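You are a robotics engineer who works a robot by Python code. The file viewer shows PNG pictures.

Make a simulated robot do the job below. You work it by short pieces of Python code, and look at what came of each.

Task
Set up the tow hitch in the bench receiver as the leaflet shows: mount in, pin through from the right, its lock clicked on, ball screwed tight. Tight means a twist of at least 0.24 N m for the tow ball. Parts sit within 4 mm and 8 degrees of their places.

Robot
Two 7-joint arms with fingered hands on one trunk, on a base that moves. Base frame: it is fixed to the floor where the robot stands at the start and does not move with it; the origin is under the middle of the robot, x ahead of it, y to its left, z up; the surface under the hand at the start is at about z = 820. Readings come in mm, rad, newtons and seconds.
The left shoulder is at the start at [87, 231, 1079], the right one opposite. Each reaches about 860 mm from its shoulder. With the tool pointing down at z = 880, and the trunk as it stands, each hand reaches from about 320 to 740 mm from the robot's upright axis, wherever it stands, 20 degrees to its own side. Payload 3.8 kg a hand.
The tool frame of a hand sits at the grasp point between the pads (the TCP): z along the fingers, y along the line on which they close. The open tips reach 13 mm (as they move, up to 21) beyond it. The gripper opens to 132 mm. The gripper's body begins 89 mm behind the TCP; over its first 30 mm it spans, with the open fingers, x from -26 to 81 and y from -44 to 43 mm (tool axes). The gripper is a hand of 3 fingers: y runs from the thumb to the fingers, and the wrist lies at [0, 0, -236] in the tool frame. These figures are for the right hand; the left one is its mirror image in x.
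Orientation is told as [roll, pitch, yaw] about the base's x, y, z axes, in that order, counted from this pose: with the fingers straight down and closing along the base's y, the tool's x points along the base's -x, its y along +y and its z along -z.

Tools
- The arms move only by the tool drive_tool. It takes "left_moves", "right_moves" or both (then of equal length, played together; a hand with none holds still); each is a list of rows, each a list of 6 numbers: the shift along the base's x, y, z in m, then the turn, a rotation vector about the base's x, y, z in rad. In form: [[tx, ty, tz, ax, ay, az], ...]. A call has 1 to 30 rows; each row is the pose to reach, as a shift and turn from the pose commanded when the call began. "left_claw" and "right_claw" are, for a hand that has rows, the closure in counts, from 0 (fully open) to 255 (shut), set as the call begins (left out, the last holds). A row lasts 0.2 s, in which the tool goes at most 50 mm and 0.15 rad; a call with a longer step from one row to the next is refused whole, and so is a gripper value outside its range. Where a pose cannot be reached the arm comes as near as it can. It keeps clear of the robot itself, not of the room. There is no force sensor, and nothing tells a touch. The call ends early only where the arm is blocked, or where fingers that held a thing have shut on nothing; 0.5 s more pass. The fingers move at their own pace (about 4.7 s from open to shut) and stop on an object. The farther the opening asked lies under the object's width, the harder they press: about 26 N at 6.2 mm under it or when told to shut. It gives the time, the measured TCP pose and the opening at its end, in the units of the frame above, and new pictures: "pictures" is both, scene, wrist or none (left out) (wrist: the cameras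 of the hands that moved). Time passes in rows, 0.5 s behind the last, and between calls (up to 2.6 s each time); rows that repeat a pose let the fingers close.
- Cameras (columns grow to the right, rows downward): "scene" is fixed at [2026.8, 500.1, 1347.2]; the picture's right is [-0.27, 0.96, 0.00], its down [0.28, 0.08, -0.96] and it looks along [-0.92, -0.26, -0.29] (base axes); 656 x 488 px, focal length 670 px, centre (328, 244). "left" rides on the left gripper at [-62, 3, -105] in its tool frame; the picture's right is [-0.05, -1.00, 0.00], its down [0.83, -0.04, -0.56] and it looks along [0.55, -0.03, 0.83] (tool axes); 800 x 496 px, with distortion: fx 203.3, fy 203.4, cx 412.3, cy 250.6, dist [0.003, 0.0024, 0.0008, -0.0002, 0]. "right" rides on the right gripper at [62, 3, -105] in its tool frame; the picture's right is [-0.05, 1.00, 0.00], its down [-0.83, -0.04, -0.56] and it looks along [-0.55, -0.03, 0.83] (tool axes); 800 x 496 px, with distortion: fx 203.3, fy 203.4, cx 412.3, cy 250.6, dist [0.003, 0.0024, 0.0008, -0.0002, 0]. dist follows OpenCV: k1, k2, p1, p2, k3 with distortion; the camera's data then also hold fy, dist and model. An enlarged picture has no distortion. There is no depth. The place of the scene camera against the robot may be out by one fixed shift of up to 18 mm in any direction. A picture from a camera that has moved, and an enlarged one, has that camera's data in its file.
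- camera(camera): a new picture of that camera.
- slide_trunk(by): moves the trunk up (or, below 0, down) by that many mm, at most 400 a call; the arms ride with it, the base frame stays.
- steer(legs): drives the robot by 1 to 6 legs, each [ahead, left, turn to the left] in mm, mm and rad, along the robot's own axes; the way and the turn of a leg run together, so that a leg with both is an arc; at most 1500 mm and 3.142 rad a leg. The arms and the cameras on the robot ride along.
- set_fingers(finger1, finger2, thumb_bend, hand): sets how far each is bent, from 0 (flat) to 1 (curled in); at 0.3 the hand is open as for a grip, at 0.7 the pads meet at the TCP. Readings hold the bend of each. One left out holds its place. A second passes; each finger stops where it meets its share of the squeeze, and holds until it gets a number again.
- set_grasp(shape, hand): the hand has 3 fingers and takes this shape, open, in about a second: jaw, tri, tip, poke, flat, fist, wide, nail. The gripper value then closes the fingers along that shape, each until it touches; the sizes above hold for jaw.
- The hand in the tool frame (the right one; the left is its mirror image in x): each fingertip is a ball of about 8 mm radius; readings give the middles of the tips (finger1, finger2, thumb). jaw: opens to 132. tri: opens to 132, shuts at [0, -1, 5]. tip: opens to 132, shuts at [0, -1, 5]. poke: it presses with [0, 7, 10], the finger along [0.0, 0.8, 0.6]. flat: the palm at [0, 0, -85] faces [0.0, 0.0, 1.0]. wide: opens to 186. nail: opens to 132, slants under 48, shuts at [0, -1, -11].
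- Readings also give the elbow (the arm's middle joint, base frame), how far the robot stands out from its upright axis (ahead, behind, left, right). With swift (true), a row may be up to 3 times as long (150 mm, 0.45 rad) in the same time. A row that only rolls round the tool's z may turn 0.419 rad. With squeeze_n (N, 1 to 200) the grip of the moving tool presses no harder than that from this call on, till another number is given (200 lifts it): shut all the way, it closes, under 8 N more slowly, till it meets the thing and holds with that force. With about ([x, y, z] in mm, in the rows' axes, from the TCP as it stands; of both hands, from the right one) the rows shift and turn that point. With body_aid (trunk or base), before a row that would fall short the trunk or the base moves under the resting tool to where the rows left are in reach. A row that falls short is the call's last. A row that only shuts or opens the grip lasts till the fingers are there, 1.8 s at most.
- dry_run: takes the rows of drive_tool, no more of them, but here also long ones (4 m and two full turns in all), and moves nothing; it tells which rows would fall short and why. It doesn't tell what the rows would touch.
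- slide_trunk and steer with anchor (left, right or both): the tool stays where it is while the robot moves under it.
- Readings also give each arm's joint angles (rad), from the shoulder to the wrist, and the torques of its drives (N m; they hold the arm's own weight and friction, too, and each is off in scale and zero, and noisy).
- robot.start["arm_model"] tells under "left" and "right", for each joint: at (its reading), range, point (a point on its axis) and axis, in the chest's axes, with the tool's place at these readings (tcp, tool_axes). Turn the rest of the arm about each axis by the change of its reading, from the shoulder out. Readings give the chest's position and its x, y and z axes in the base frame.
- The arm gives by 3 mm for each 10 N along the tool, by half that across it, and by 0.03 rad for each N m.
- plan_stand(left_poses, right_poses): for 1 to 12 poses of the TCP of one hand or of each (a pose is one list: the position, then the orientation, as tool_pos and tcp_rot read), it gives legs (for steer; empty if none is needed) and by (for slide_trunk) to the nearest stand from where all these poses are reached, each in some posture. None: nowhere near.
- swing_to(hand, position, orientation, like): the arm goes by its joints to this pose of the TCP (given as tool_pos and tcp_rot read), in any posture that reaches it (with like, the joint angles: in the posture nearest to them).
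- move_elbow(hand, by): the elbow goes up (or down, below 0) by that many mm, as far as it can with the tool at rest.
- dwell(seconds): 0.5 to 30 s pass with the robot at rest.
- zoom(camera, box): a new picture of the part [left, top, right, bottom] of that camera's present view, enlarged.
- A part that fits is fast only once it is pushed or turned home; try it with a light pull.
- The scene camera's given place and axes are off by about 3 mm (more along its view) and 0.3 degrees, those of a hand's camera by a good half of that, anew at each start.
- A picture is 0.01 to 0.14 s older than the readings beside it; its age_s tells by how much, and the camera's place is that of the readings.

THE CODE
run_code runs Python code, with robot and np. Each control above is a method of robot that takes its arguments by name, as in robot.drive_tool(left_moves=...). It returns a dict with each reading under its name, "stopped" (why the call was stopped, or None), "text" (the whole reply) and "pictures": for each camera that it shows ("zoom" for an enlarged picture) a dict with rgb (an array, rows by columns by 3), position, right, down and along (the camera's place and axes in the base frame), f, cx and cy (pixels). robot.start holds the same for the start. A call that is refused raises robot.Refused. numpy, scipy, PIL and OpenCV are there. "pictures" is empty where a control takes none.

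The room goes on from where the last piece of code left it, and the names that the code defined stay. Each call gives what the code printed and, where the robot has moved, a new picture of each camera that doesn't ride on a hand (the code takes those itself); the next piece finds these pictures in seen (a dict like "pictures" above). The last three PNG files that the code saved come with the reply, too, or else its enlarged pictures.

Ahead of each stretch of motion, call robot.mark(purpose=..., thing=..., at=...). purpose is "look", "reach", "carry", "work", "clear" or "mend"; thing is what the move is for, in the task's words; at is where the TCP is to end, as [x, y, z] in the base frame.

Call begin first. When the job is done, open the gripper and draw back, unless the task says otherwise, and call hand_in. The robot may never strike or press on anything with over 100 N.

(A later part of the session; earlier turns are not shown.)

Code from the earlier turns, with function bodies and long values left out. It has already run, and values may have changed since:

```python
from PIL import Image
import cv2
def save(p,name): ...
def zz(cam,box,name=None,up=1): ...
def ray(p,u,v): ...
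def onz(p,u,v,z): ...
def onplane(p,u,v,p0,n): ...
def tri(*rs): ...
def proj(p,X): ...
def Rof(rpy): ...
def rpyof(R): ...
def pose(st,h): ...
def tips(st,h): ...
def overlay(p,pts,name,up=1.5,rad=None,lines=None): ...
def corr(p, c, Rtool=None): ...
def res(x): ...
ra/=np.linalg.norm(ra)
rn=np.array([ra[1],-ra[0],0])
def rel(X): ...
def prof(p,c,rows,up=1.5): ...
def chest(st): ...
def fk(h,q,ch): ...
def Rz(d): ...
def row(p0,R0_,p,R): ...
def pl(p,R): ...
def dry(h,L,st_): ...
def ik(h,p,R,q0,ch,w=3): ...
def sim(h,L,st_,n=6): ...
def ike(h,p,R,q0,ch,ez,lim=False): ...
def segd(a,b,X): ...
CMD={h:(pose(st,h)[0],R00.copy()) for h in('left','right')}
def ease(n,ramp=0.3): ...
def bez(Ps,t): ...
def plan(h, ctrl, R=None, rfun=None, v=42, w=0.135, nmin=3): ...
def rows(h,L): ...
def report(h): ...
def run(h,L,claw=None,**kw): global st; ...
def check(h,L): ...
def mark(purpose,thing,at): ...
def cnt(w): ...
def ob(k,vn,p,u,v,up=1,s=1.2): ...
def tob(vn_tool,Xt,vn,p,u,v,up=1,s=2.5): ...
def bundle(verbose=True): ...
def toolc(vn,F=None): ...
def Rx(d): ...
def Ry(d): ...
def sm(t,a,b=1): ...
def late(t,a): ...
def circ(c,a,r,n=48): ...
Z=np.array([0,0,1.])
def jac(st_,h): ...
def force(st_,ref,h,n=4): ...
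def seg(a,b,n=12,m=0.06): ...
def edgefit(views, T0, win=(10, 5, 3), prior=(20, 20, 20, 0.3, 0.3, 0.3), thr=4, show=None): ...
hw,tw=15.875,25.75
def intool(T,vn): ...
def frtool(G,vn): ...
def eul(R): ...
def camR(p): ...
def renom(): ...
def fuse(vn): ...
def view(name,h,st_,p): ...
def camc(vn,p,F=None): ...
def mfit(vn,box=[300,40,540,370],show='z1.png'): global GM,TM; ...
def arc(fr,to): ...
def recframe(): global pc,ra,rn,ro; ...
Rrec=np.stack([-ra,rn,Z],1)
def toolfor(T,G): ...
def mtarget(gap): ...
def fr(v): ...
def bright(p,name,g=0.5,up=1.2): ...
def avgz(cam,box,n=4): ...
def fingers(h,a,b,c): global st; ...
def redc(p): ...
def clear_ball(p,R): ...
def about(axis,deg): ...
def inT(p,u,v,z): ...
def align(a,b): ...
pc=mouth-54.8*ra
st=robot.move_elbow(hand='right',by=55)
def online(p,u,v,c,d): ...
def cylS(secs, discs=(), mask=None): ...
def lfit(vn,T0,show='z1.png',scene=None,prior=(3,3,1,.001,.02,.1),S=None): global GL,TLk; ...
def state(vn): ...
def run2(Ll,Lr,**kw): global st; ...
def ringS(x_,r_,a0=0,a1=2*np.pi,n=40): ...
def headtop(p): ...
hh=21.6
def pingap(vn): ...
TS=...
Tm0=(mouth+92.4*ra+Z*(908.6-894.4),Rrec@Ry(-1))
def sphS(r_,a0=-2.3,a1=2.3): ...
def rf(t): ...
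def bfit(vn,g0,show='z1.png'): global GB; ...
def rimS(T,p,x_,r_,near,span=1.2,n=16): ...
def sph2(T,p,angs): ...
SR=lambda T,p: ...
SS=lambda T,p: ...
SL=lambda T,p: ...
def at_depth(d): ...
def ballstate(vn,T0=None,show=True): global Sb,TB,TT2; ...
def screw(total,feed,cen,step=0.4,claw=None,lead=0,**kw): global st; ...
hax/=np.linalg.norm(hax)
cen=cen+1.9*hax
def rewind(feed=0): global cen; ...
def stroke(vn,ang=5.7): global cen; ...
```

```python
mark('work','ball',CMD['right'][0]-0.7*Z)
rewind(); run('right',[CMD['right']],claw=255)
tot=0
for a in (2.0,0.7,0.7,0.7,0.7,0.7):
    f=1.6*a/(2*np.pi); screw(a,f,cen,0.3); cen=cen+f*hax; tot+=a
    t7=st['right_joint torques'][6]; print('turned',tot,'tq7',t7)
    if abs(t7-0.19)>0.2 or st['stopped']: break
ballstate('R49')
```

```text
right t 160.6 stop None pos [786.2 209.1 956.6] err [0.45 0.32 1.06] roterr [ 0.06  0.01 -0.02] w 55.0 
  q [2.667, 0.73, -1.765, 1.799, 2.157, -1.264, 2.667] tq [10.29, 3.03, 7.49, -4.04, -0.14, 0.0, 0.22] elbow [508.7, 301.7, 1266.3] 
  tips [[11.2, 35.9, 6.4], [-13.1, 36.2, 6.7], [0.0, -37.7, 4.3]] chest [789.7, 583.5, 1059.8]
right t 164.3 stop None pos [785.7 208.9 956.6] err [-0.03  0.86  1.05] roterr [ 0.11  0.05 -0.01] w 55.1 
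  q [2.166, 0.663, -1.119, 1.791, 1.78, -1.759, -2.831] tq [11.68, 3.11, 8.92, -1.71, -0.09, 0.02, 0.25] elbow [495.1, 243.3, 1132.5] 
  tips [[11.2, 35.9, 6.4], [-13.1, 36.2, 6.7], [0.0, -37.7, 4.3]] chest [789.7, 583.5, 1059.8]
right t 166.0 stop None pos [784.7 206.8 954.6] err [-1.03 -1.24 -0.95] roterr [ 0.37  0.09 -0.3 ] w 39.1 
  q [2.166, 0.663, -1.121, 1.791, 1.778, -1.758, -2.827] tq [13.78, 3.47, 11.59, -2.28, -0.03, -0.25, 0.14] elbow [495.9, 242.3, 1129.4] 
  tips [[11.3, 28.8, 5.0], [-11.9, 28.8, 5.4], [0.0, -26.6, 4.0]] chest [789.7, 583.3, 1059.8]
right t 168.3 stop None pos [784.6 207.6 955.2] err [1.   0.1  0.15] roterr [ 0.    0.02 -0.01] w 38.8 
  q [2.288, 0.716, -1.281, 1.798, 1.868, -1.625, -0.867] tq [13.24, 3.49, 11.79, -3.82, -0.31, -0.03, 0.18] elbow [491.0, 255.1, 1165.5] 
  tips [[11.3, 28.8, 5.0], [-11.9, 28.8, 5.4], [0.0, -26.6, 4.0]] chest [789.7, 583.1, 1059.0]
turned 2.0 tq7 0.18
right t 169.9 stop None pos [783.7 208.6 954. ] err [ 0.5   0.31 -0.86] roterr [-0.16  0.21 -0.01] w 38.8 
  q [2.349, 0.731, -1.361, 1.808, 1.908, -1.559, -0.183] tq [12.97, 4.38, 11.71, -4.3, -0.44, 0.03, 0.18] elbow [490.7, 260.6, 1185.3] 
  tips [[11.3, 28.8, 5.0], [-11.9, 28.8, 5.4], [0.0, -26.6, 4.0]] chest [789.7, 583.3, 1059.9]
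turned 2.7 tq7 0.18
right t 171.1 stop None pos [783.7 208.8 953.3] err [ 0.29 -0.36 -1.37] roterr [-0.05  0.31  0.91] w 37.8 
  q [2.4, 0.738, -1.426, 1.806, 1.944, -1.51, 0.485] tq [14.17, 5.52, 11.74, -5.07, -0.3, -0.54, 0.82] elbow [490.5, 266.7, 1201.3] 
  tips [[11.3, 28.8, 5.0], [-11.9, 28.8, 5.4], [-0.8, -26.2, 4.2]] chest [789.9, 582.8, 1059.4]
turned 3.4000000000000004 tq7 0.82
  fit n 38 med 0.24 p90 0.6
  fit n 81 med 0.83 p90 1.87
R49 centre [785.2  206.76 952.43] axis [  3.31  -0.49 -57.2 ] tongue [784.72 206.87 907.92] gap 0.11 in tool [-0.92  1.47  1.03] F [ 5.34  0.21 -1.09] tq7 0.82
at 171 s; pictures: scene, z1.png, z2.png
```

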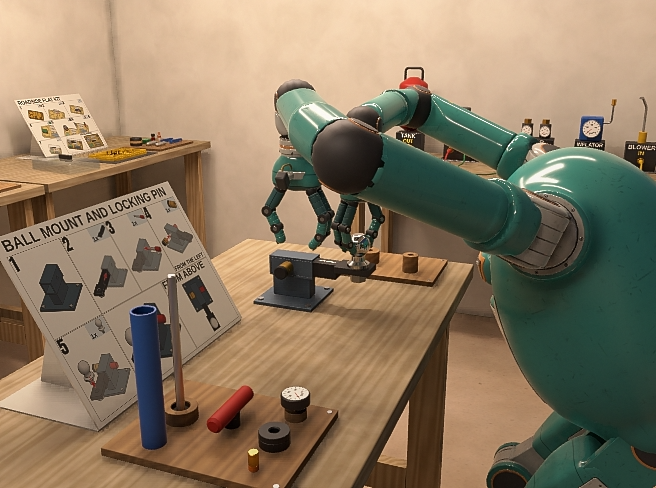

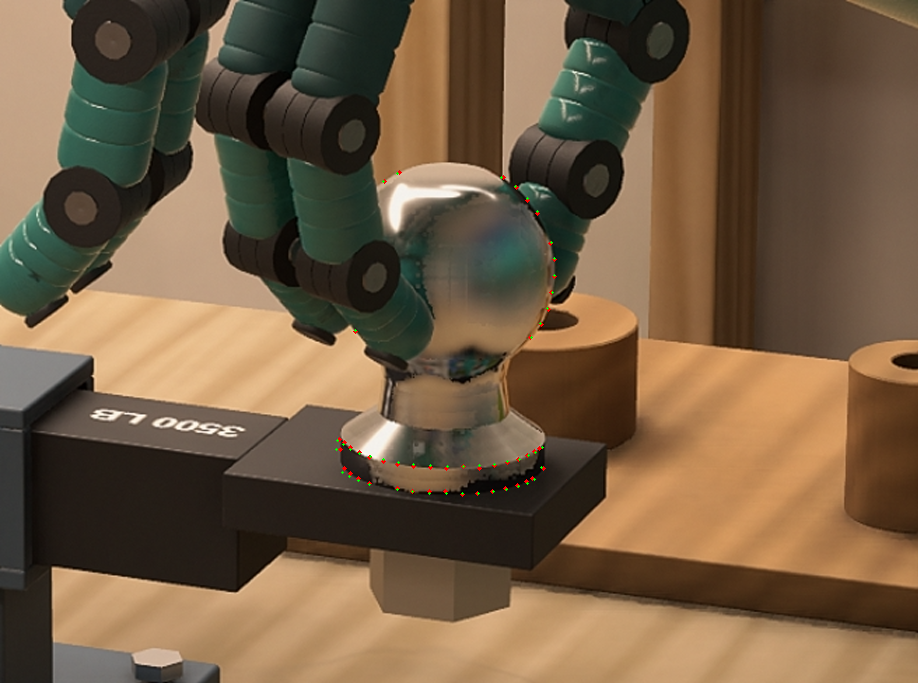

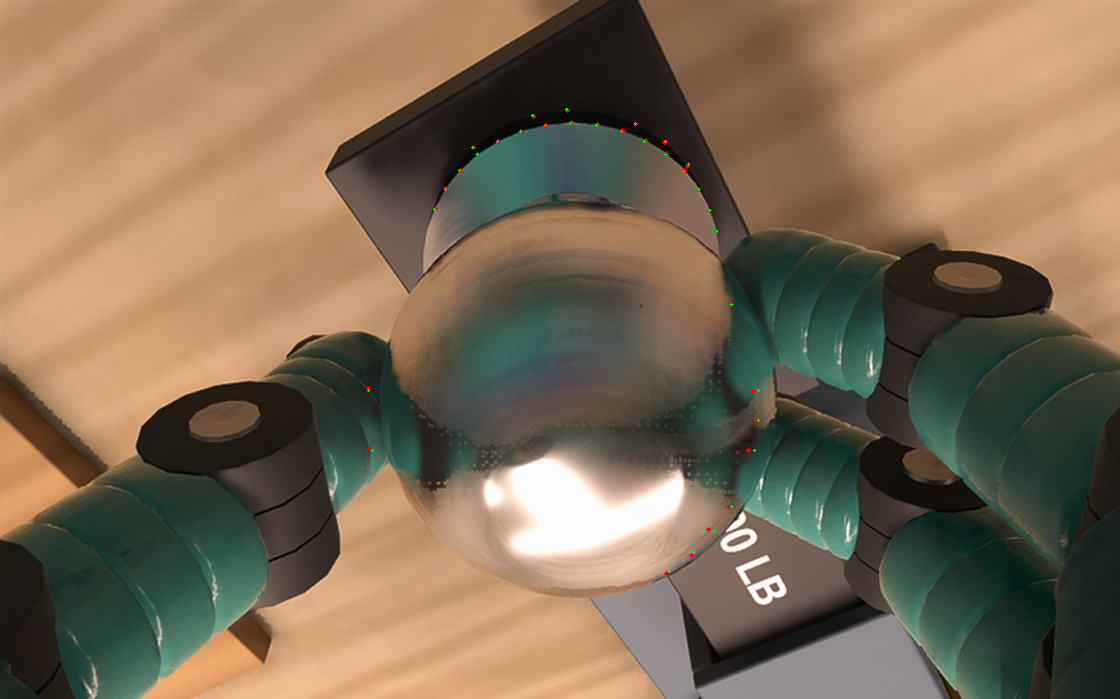

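```python
p0_=CMD['right'][0]; end=np.array([690,250,1060.])
mark('clear','ball',end)
run('right',[CMD['right']],claw=cnt(70))
L=plan('right',[p0_+95*Z,end],v=30); c=check('right',L); print(c)
if c.startswith('every'): run('right',L,claw=cnt(110),pictures='wrist')
save(st['pictures']['right'],'r.png')
S50=zz('scene',[255,205,395,310],'z1.png',1.5)
L50=zz('left',[325,255,510,375],'z2.png',1.3); view('L50','left',st,L50)
```

```text
right t 172.9 stop None pos [783.6 209.2 954.8] err [0.19 0.04 0.13] roterr [-0.19  0.2  -0.12] w 70.1 
  q [2.416, 0.742, -1.442, 1.808, 1.955, -1.497, 0.497] tq [10.91, 3.63, 9.33, -2.98, -0.06, -0.12, 0.17] elbow [489.6, 268.9, 1201.5] 
  tips [[11.9, 43.1, 4.9], [-11.6, 43.6, 7.1], [-0.6, -43.5, 3.6]] chest [789.7, 583.3, 1059.2]
every row is in reach
right fingertips at the last pose, as now bent (base frame): [[733.0, 236.0, 1055.0], [719.0, 216.0, 1055.0], [654.0, 274.0, 1056.0]]
right t 174.8 stop None pos [ 690.4  250.8 1060.5] err [0.4 0.8 0.5] roterr [-0.34  0.09 -0.23] w 109.7 
  q [2.534, 1.059, -1.306, 1.944, 2.162, -1.696, 0.428] tq [8.91, 0.88, 7.48, -4.78, -0.01, -0.09, 0.17] elbow [405.1, 325.9, 1242.7] 
  tips [[12.6, 62.7, 5.5], [-12.6, 62.4, 6.2], [0.2, -65.1, 3.4]] chest [789.5, 583.4, 1059.4]
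at 175 s; pictures: scene, r.png, z1.png, z2.png
```

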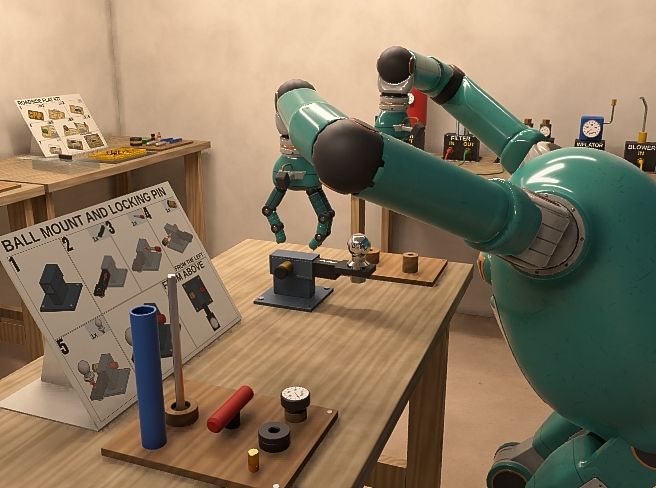

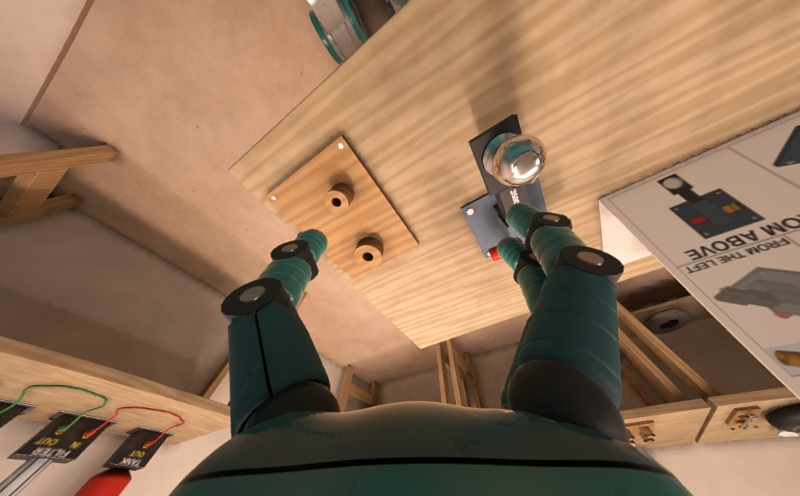

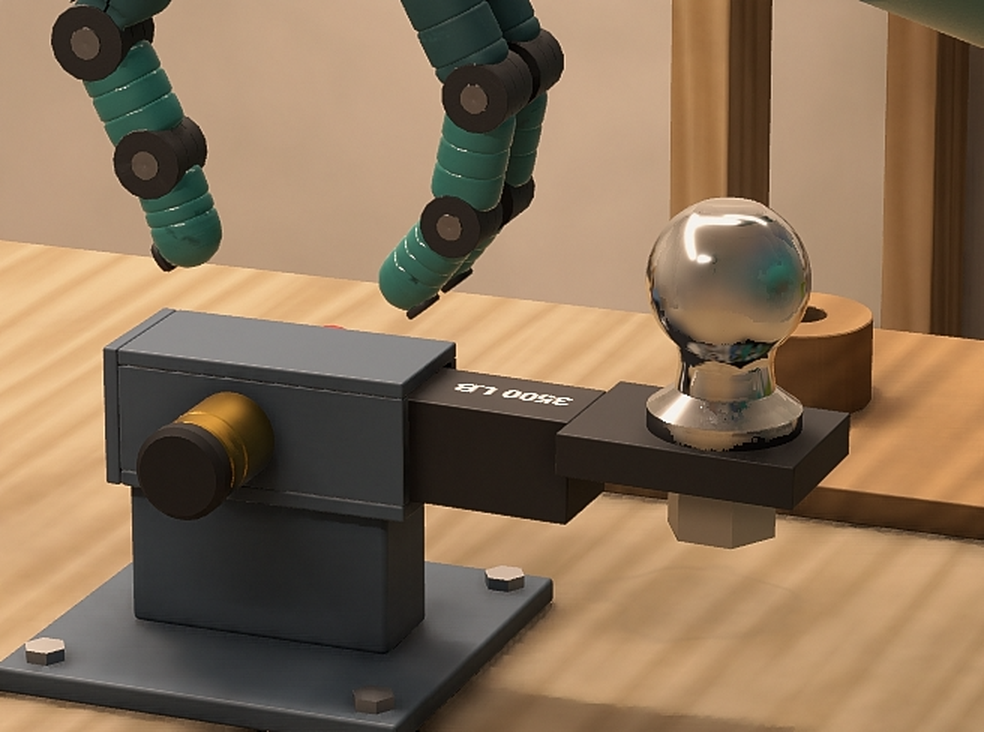

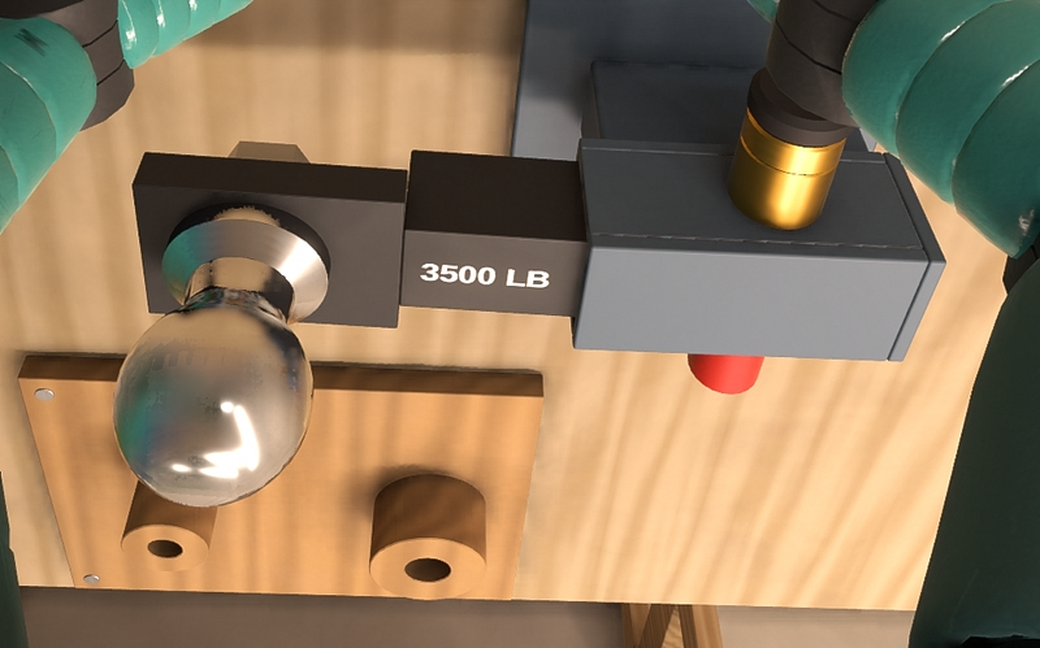

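```python
R50=zz('right',[430,100,590,270]); view('R50','right',st,R50); Image.fromarray(cv2.resize(R50['rgb'],None,fx=1.6,fy=1.6,interpolation=cv2.INTER_CUBIC)).save('z3.png')
ql=camc('L50',L50); qs=camc('S',S50)
RL_=seg([-53,-hh,21.5],[34,-hh,21.5],14)+seg([41.3,hh-2,21.5],[41.3,-hh+2,21.5],8)+seg([-54.8,hh-2,21.5],[-54.8,-hh+2,21.5],8)+seg([-53,hh,-21.2],[-20,hh,-21.2],8)+seg([-53,hh,21.3],[34,hh,21.3],12)
Tl=edgefit([(ql,RL_)],(pc,Rrec),win=(8,5,3),prior=(2,2,2,.002,.002,.002),thr=8); ql['position']=ql['position']-(Tl[0]-pc)
Ts=edgefit([(qs,RL_)],(pc,Rrec),win=(8,5,3),prior=(2,.05,2,.0002,.0002,.0002),thr=8); qs['position']=qs['position']-(Ts[0]-pc); print(Tl[0]-pc,Ts[0]-pc)
MS2=TS[14:38]+TS[-14:]+seg([32,-tw,0],[42,-tw,0],4)+seg([45,-hw,0],[88,-hw,0],10)+seg([45,hw,0],[88,hw,0],10)+seg([45,hw,-31.75],[88,hw,-31.75],10)
Tm=edgefit([(ql,MS2),(qs,MS2)],Tm0,win=(8,5,3),prior=(3,3,3,.03,.03,.03),thr=6,show=['z1.png','z2.png']); print('tongue hole',fr(Tm[0]-pc)-[147.2,0,15.9],eul(Rrec.T@Tm[1]))
SB=lambda T,p:sphS(23.75,-2,2)(T,p)
Tb=edgefit([(ql,SB),(qs,SB),(camc('R50',R50),SB)],(Tm[0]+44.4*Tm[1][:,2],np.eye(3)),win=(10,5,3),prior=(4,4,4,.0001,.0001,.0001),thr=6); print('ball',fr(Tb[0]-pc)-[147.2,0,60.3])
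Tk=edgefit([(ql,cylS([(-27,-1,13.4,10)],[(-0.3,13.2,1)])),(qs,cylS([(-27,-1,13.4,10)],[(-0.3,13.2,1),(-36.7,14.25,-1)]))],(pc+23.4*rn-Z,np.stack([-rn,-ra,Z],1)),win=(8,5,3),prior=(3,3,3,.001,.05,.05),thr=8); print('lock',fr(Tk[0]-pc)-[0,23.6,0],fr(Tk[1][:,0])*57.3)
```

```text
fit n 49 med 0.24 p90 0.57
  fit n 50 med 0.24 p90 0.47
[-0.84  0.69 -0.34] [-0.01 -0.1   0.17]
  fit n 142 med 0.31 p90 1.14
tongue hole [ 1.41  2.32 -1.93] [-0.58 -0.31 -1.62]
  fit n 109 med 0.77 p90 2.19
ball [ 1.36  2.16 -2.12]
  fit n 64 med 0.24 p90 0.89
lock [ 1.31 -1.41 -0.38] [  0.28 -57.3    0.51]
at 175 s; pictures: z3.png, z1.png, z2.png
```

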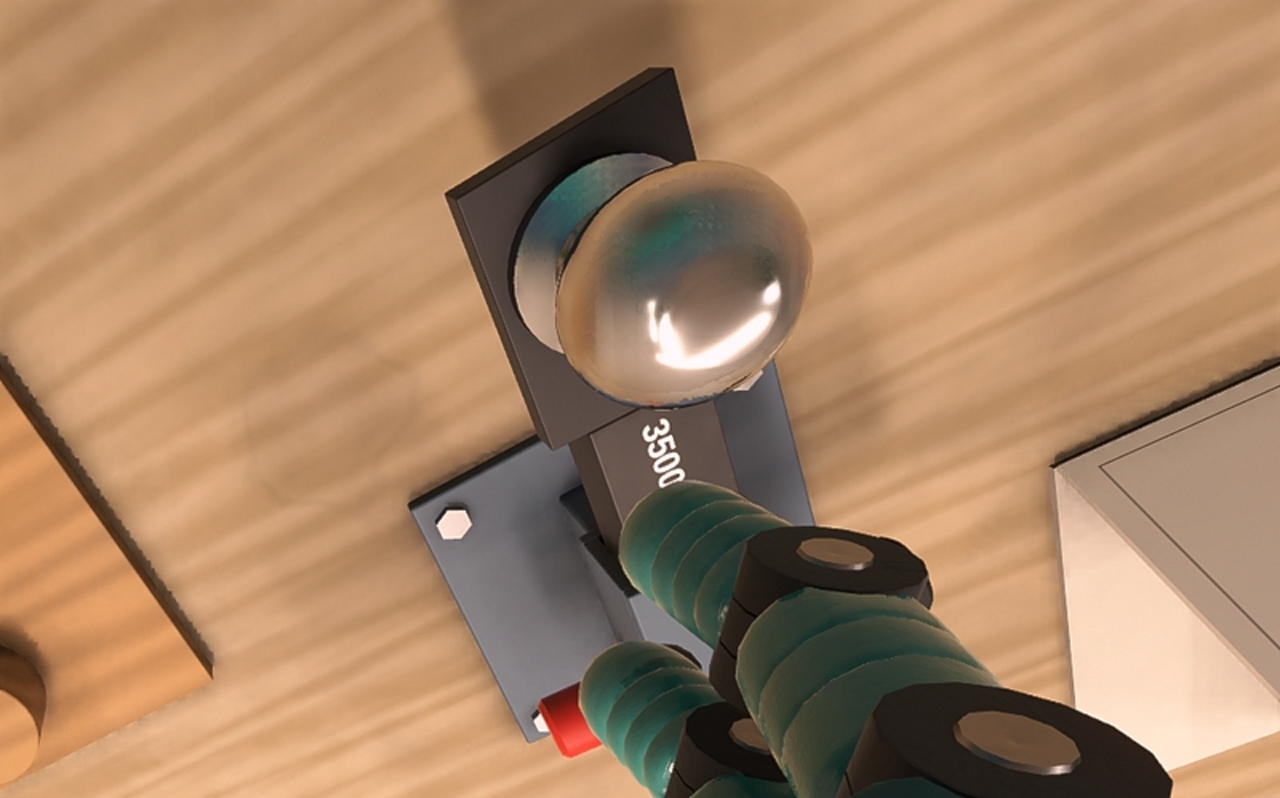

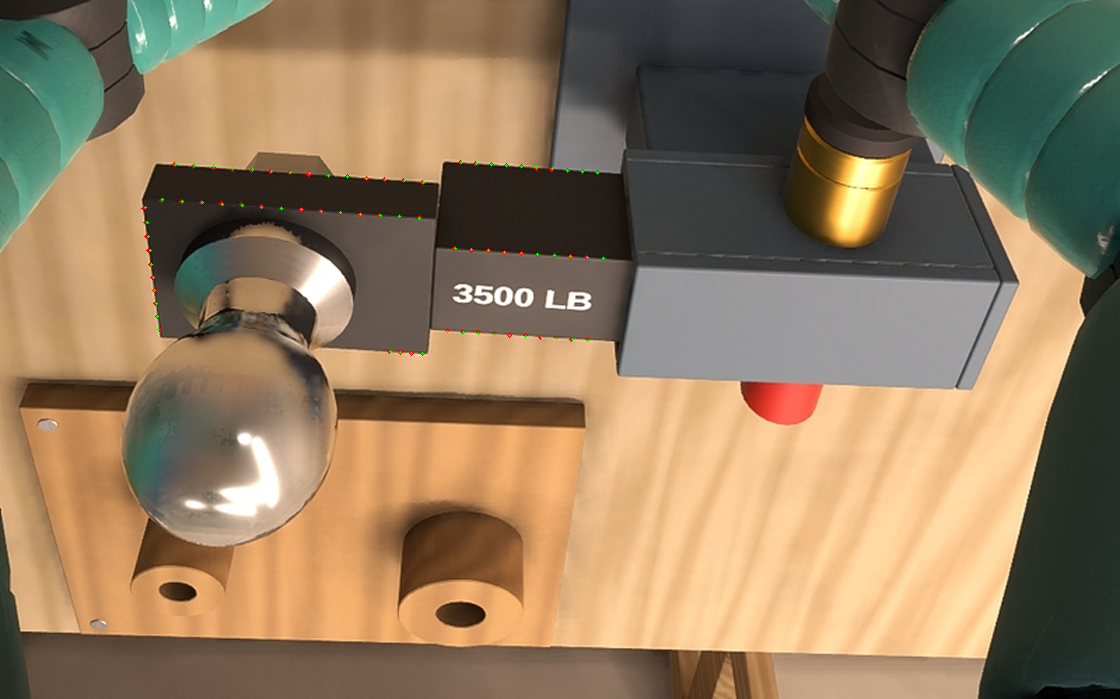

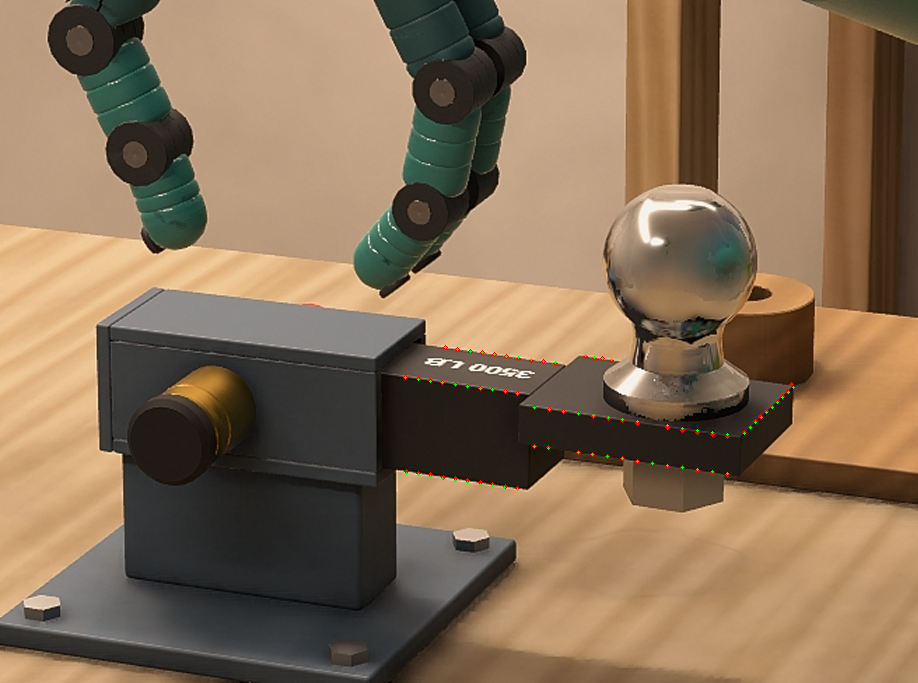

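Request:
hand_in()

```text
Handed in.
```

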